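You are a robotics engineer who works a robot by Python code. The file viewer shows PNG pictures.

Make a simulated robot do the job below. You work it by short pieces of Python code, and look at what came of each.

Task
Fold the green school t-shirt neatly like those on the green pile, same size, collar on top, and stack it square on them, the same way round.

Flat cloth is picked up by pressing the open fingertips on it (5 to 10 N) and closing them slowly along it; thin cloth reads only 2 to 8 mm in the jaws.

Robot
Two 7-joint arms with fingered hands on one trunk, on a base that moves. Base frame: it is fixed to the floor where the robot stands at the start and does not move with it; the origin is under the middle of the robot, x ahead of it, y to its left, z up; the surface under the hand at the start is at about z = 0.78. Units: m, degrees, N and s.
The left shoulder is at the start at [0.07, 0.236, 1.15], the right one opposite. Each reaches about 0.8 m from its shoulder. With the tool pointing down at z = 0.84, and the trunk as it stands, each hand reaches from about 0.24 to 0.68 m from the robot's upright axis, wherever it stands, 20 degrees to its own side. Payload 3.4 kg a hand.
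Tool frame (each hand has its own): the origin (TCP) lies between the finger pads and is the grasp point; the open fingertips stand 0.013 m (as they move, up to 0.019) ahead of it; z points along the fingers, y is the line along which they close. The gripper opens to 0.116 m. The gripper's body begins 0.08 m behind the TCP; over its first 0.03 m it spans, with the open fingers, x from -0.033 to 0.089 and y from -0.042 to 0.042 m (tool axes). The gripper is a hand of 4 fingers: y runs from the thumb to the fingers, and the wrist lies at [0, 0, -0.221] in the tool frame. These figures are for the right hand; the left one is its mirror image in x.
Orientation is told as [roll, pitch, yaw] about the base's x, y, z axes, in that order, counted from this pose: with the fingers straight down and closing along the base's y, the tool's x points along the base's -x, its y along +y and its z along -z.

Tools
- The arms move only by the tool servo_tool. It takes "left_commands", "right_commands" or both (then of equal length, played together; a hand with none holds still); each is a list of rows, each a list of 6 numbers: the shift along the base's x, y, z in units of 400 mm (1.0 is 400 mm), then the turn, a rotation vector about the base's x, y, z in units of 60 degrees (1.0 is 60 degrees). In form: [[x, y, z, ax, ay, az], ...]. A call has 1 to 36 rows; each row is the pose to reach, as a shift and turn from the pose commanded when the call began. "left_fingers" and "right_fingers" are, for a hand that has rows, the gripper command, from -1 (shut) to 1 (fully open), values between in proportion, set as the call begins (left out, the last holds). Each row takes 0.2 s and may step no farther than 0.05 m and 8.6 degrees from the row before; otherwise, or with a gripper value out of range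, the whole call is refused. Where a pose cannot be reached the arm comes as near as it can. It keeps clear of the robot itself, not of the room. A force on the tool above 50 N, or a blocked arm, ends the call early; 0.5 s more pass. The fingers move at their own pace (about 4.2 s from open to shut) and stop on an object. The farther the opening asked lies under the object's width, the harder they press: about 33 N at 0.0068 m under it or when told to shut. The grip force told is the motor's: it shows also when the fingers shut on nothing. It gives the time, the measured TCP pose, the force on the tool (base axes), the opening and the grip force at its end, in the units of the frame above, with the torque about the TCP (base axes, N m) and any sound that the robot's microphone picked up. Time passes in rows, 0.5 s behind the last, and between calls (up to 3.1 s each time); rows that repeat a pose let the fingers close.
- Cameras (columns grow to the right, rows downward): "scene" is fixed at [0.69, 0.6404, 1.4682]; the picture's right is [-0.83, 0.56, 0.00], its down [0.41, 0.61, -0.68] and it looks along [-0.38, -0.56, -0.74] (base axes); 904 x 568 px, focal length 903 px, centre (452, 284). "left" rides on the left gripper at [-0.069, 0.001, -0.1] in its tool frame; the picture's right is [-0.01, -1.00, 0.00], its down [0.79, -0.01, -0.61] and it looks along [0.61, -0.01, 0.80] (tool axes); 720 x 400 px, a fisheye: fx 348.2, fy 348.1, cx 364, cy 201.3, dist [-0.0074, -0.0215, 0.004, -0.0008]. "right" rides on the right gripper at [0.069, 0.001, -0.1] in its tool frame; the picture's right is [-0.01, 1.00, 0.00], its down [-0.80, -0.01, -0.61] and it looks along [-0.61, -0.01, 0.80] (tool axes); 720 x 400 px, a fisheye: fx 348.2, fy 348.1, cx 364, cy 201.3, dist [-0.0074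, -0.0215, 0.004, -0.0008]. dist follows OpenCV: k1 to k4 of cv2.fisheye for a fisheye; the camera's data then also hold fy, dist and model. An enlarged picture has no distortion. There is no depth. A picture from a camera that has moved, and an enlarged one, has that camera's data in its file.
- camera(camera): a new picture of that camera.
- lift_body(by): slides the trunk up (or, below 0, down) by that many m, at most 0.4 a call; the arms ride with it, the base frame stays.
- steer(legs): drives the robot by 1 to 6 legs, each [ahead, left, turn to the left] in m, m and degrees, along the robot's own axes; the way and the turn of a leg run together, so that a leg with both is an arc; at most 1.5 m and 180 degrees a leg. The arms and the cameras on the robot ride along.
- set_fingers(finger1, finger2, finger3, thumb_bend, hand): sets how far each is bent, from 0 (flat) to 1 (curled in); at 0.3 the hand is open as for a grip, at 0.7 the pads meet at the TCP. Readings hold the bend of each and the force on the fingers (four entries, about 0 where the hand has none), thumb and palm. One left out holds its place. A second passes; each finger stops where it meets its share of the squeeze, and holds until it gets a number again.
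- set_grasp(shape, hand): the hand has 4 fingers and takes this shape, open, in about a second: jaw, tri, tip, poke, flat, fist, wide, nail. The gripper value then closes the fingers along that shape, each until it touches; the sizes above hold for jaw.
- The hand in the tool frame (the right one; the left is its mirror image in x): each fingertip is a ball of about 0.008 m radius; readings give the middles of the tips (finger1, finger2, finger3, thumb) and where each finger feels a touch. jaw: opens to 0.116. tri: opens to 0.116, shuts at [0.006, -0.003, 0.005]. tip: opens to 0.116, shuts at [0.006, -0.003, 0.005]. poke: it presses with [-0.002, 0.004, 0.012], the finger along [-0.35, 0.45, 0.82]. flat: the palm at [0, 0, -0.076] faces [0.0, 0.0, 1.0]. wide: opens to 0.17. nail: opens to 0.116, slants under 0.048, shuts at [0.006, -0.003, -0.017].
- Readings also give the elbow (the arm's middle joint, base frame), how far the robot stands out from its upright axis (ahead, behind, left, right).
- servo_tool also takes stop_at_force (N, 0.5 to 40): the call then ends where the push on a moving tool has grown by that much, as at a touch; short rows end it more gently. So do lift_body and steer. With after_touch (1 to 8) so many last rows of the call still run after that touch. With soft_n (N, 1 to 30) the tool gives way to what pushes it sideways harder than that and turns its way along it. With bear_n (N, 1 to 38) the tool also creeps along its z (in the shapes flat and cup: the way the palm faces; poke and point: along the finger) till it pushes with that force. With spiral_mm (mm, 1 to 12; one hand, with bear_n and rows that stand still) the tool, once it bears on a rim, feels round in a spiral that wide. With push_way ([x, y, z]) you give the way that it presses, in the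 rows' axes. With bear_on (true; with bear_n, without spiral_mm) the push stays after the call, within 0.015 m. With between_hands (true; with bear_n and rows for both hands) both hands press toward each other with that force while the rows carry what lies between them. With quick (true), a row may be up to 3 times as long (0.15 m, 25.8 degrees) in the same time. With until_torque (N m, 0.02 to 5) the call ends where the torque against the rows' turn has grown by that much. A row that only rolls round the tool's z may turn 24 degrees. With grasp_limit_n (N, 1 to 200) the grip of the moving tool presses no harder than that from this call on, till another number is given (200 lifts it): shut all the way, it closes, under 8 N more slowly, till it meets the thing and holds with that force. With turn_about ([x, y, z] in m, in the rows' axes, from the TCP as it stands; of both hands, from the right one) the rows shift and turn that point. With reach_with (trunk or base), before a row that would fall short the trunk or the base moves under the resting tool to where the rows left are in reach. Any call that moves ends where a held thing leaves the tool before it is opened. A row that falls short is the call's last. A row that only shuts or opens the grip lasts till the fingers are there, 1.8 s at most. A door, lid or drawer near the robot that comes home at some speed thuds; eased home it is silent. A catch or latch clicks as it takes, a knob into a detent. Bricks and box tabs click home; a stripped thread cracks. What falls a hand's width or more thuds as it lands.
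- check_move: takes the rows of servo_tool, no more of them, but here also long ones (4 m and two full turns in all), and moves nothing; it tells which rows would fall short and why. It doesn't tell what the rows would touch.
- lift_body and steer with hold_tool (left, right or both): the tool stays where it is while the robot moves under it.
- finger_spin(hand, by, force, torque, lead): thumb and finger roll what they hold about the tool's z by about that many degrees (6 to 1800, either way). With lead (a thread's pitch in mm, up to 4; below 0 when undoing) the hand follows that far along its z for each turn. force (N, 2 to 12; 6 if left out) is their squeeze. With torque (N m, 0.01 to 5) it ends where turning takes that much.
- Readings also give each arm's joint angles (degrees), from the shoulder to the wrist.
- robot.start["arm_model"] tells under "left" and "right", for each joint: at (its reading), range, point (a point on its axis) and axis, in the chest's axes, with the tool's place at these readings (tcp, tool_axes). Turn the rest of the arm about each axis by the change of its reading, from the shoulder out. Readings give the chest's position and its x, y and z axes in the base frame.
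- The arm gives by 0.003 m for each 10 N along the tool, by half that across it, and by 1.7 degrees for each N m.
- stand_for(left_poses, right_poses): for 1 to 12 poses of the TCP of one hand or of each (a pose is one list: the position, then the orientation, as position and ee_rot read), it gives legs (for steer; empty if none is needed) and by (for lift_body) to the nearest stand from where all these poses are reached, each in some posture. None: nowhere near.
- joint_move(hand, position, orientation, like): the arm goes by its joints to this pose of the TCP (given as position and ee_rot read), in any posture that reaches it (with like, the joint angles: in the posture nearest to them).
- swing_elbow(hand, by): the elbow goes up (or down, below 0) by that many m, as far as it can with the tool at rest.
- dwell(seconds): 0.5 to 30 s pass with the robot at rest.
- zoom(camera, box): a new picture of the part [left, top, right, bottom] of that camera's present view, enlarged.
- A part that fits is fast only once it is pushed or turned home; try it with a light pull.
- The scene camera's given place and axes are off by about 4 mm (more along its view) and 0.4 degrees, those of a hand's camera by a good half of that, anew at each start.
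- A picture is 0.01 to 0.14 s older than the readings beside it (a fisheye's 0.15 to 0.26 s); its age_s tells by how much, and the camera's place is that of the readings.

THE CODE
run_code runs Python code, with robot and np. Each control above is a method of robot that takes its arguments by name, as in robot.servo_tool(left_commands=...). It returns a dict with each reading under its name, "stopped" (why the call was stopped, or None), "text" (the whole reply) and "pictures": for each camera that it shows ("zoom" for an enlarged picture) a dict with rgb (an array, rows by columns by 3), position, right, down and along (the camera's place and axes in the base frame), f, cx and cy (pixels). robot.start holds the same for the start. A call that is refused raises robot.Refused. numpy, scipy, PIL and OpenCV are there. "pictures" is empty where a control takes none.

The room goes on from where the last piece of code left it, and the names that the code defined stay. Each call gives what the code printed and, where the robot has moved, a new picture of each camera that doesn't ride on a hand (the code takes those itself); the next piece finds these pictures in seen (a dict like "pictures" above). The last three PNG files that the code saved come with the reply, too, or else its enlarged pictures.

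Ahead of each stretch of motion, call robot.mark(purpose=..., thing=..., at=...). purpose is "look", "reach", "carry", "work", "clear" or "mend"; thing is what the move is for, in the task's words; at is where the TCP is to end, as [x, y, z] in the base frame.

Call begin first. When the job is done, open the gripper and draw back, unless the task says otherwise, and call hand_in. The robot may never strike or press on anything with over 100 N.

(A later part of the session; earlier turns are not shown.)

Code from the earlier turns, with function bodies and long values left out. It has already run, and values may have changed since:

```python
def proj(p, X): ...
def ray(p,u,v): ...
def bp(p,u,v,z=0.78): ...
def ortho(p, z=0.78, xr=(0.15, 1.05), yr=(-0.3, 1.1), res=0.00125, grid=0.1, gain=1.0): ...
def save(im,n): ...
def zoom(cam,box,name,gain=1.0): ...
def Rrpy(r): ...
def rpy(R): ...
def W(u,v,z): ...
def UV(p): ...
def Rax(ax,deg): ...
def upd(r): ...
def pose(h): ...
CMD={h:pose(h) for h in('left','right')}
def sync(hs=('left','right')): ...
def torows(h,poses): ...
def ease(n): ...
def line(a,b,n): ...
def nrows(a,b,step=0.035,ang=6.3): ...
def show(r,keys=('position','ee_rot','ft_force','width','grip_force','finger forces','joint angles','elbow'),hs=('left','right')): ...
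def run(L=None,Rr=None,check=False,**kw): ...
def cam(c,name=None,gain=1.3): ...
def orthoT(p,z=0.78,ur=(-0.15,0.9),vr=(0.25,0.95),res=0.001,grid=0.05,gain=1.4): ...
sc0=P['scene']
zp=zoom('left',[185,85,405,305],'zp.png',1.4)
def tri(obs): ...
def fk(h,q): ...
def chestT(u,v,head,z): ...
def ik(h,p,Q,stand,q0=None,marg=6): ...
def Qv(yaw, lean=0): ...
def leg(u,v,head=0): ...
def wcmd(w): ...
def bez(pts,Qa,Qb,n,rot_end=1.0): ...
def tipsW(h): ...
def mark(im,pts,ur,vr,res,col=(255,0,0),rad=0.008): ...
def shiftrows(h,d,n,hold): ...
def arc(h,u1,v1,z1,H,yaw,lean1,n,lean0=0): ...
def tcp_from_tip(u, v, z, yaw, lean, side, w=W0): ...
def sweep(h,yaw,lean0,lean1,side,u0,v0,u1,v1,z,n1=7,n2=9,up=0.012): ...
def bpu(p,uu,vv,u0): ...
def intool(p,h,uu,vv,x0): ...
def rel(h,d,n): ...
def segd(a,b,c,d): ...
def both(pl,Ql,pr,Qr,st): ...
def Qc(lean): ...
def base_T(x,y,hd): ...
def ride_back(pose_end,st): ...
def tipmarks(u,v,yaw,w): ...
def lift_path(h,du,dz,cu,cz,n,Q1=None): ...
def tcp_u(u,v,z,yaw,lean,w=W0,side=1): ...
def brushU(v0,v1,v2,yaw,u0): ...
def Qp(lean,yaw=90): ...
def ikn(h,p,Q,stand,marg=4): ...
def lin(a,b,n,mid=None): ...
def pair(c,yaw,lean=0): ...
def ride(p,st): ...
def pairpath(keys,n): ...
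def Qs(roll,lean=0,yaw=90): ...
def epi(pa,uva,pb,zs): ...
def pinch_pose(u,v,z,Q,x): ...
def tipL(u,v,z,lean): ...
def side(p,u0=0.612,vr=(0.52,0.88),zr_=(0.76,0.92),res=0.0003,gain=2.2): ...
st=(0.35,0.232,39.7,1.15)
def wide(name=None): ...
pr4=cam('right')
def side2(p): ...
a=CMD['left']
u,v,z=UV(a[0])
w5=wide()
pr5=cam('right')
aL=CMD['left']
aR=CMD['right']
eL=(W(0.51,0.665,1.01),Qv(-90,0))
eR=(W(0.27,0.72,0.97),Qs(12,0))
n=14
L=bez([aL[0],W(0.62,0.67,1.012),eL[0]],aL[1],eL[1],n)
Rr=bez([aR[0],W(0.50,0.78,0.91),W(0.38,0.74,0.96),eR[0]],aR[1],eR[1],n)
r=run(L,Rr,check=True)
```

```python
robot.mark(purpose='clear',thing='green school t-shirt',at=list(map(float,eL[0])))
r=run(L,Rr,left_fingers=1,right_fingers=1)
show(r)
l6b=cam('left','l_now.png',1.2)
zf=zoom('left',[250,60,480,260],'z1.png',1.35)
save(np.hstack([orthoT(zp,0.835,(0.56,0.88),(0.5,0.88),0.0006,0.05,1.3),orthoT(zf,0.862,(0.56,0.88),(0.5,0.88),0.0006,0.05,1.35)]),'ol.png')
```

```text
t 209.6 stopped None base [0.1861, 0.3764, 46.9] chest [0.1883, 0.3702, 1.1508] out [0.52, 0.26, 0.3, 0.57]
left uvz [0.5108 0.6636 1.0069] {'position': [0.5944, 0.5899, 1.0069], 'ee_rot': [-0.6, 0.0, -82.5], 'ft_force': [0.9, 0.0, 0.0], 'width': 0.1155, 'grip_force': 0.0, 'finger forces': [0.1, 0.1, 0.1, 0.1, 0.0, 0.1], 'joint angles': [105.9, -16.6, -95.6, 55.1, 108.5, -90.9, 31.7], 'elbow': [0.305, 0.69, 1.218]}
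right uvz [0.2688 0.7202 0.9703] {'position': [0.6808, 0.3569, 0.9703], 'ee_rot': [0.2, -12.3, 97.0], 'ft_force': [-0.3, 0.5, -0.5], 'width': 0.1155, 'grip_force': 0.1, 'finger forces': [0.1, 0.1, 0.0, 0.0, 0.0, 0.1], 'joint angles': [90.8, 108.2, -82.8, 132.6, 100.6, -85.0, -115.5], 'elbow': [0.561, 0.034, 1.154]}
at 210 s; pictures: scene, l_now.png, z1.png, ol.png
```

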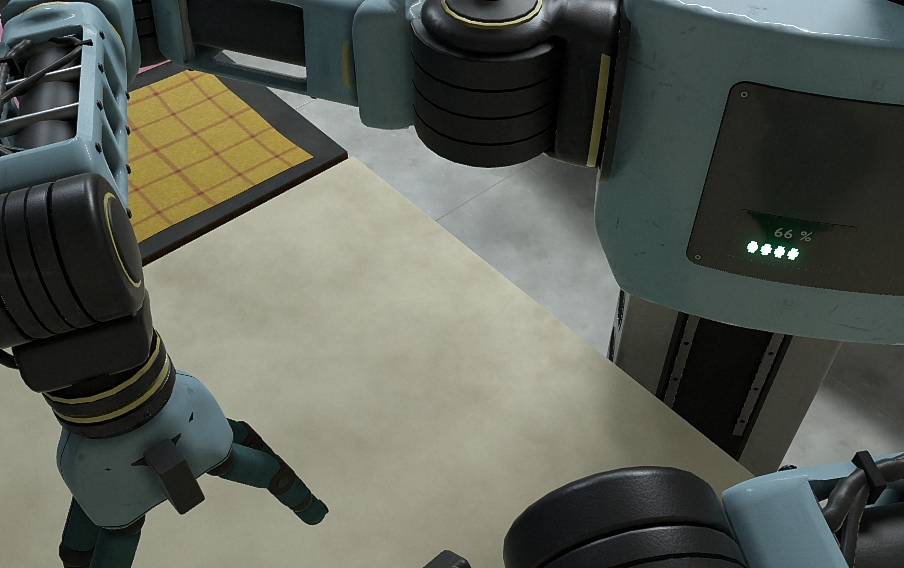

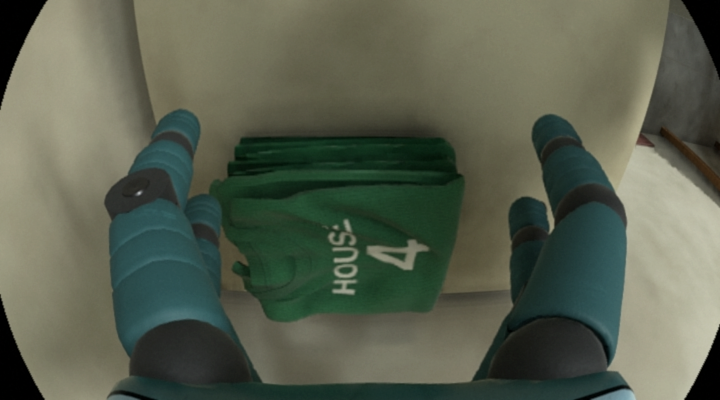

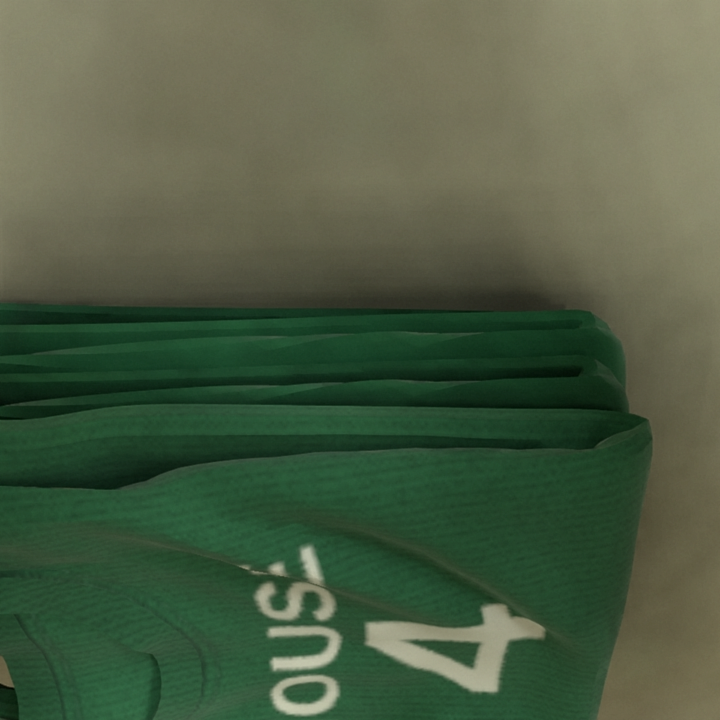

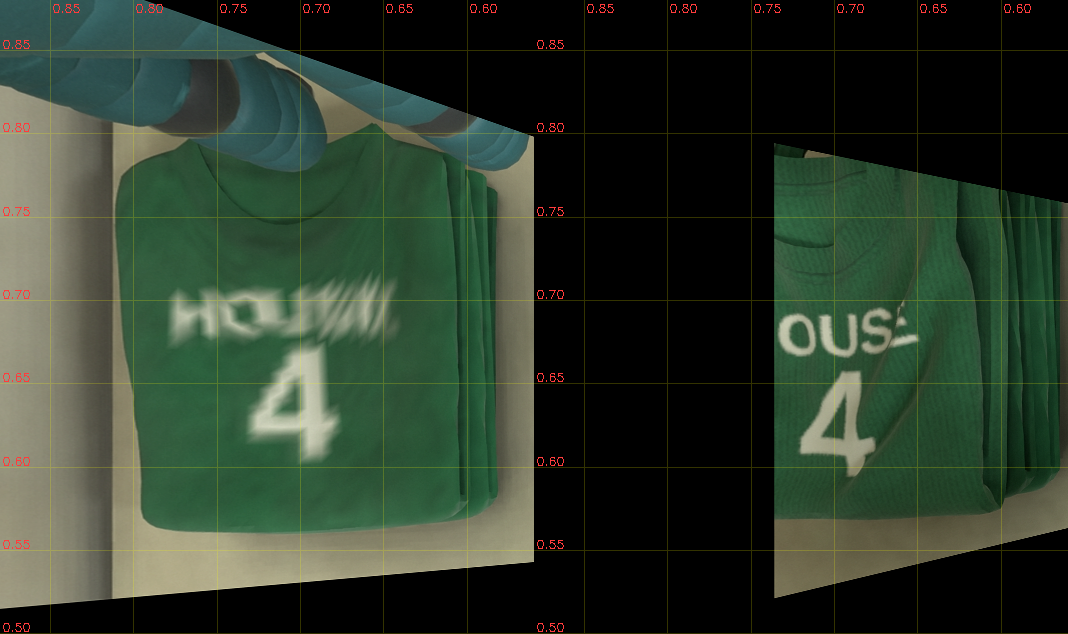

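```python
zf=zoom('left',[205,120,475,340],'z1.png',1.35)
save(np.hstack([orthoT(zp,0.835,(0.56,0.88),(0.5,0.88),0.0006,0.05,1.3),orthoT(zf,0.862,(0.56,0.88),(0.5,0.88),0.0006,0.05,1.35)]),'ol.png')
save(np.hstack([sc0['rgb'],seen['scene']['rgb']]),'cmp.png')
```

```text
at 210 s; pictures: z1.png, ol.png, cmp.png
```

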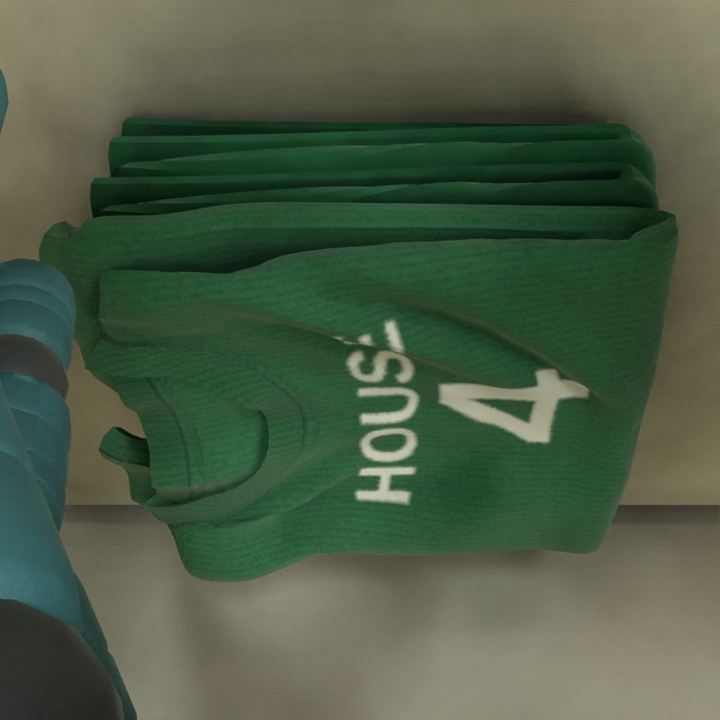

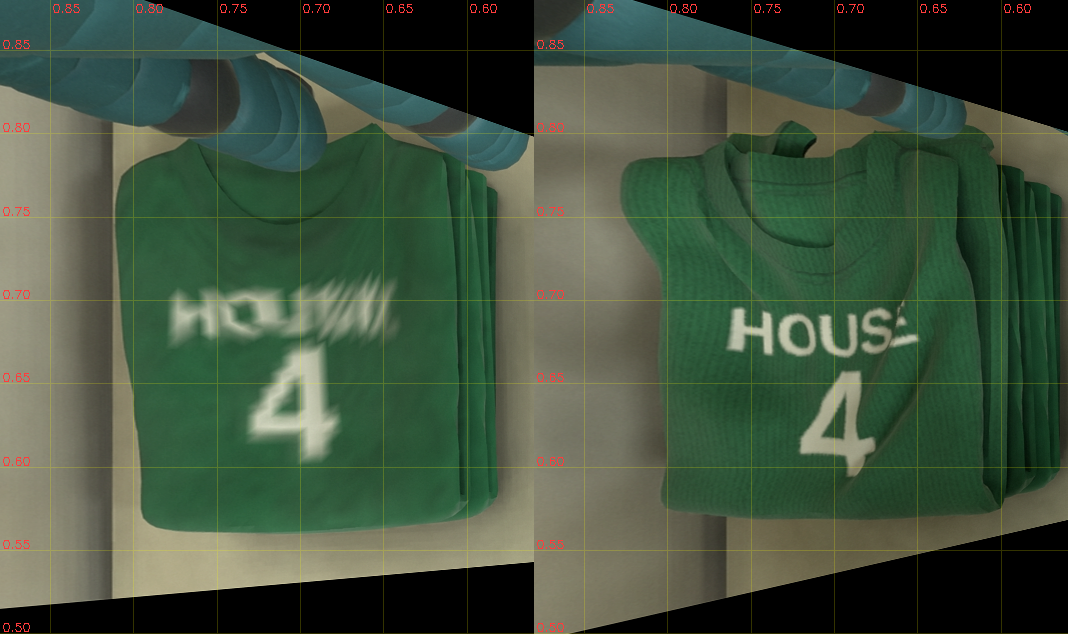

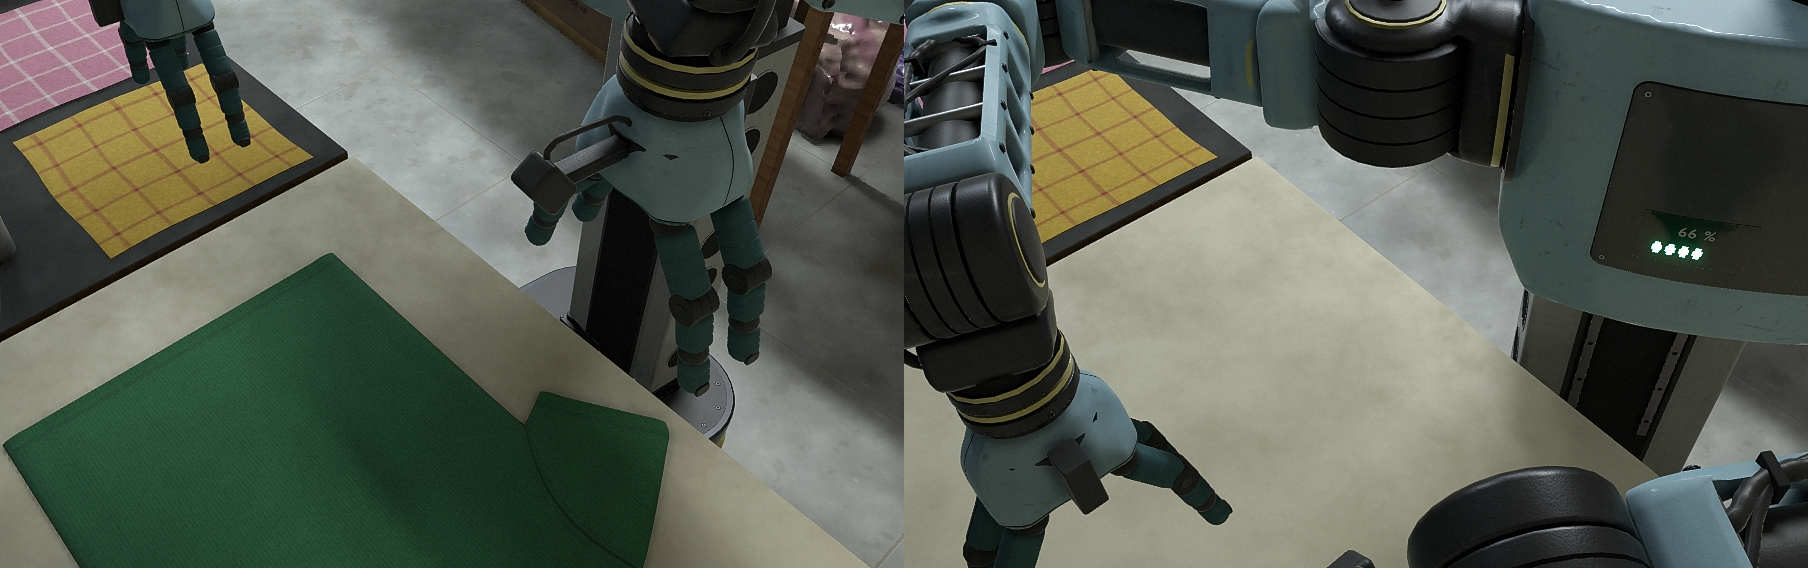

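Request:
hand_in()

```text
Handed in.
```

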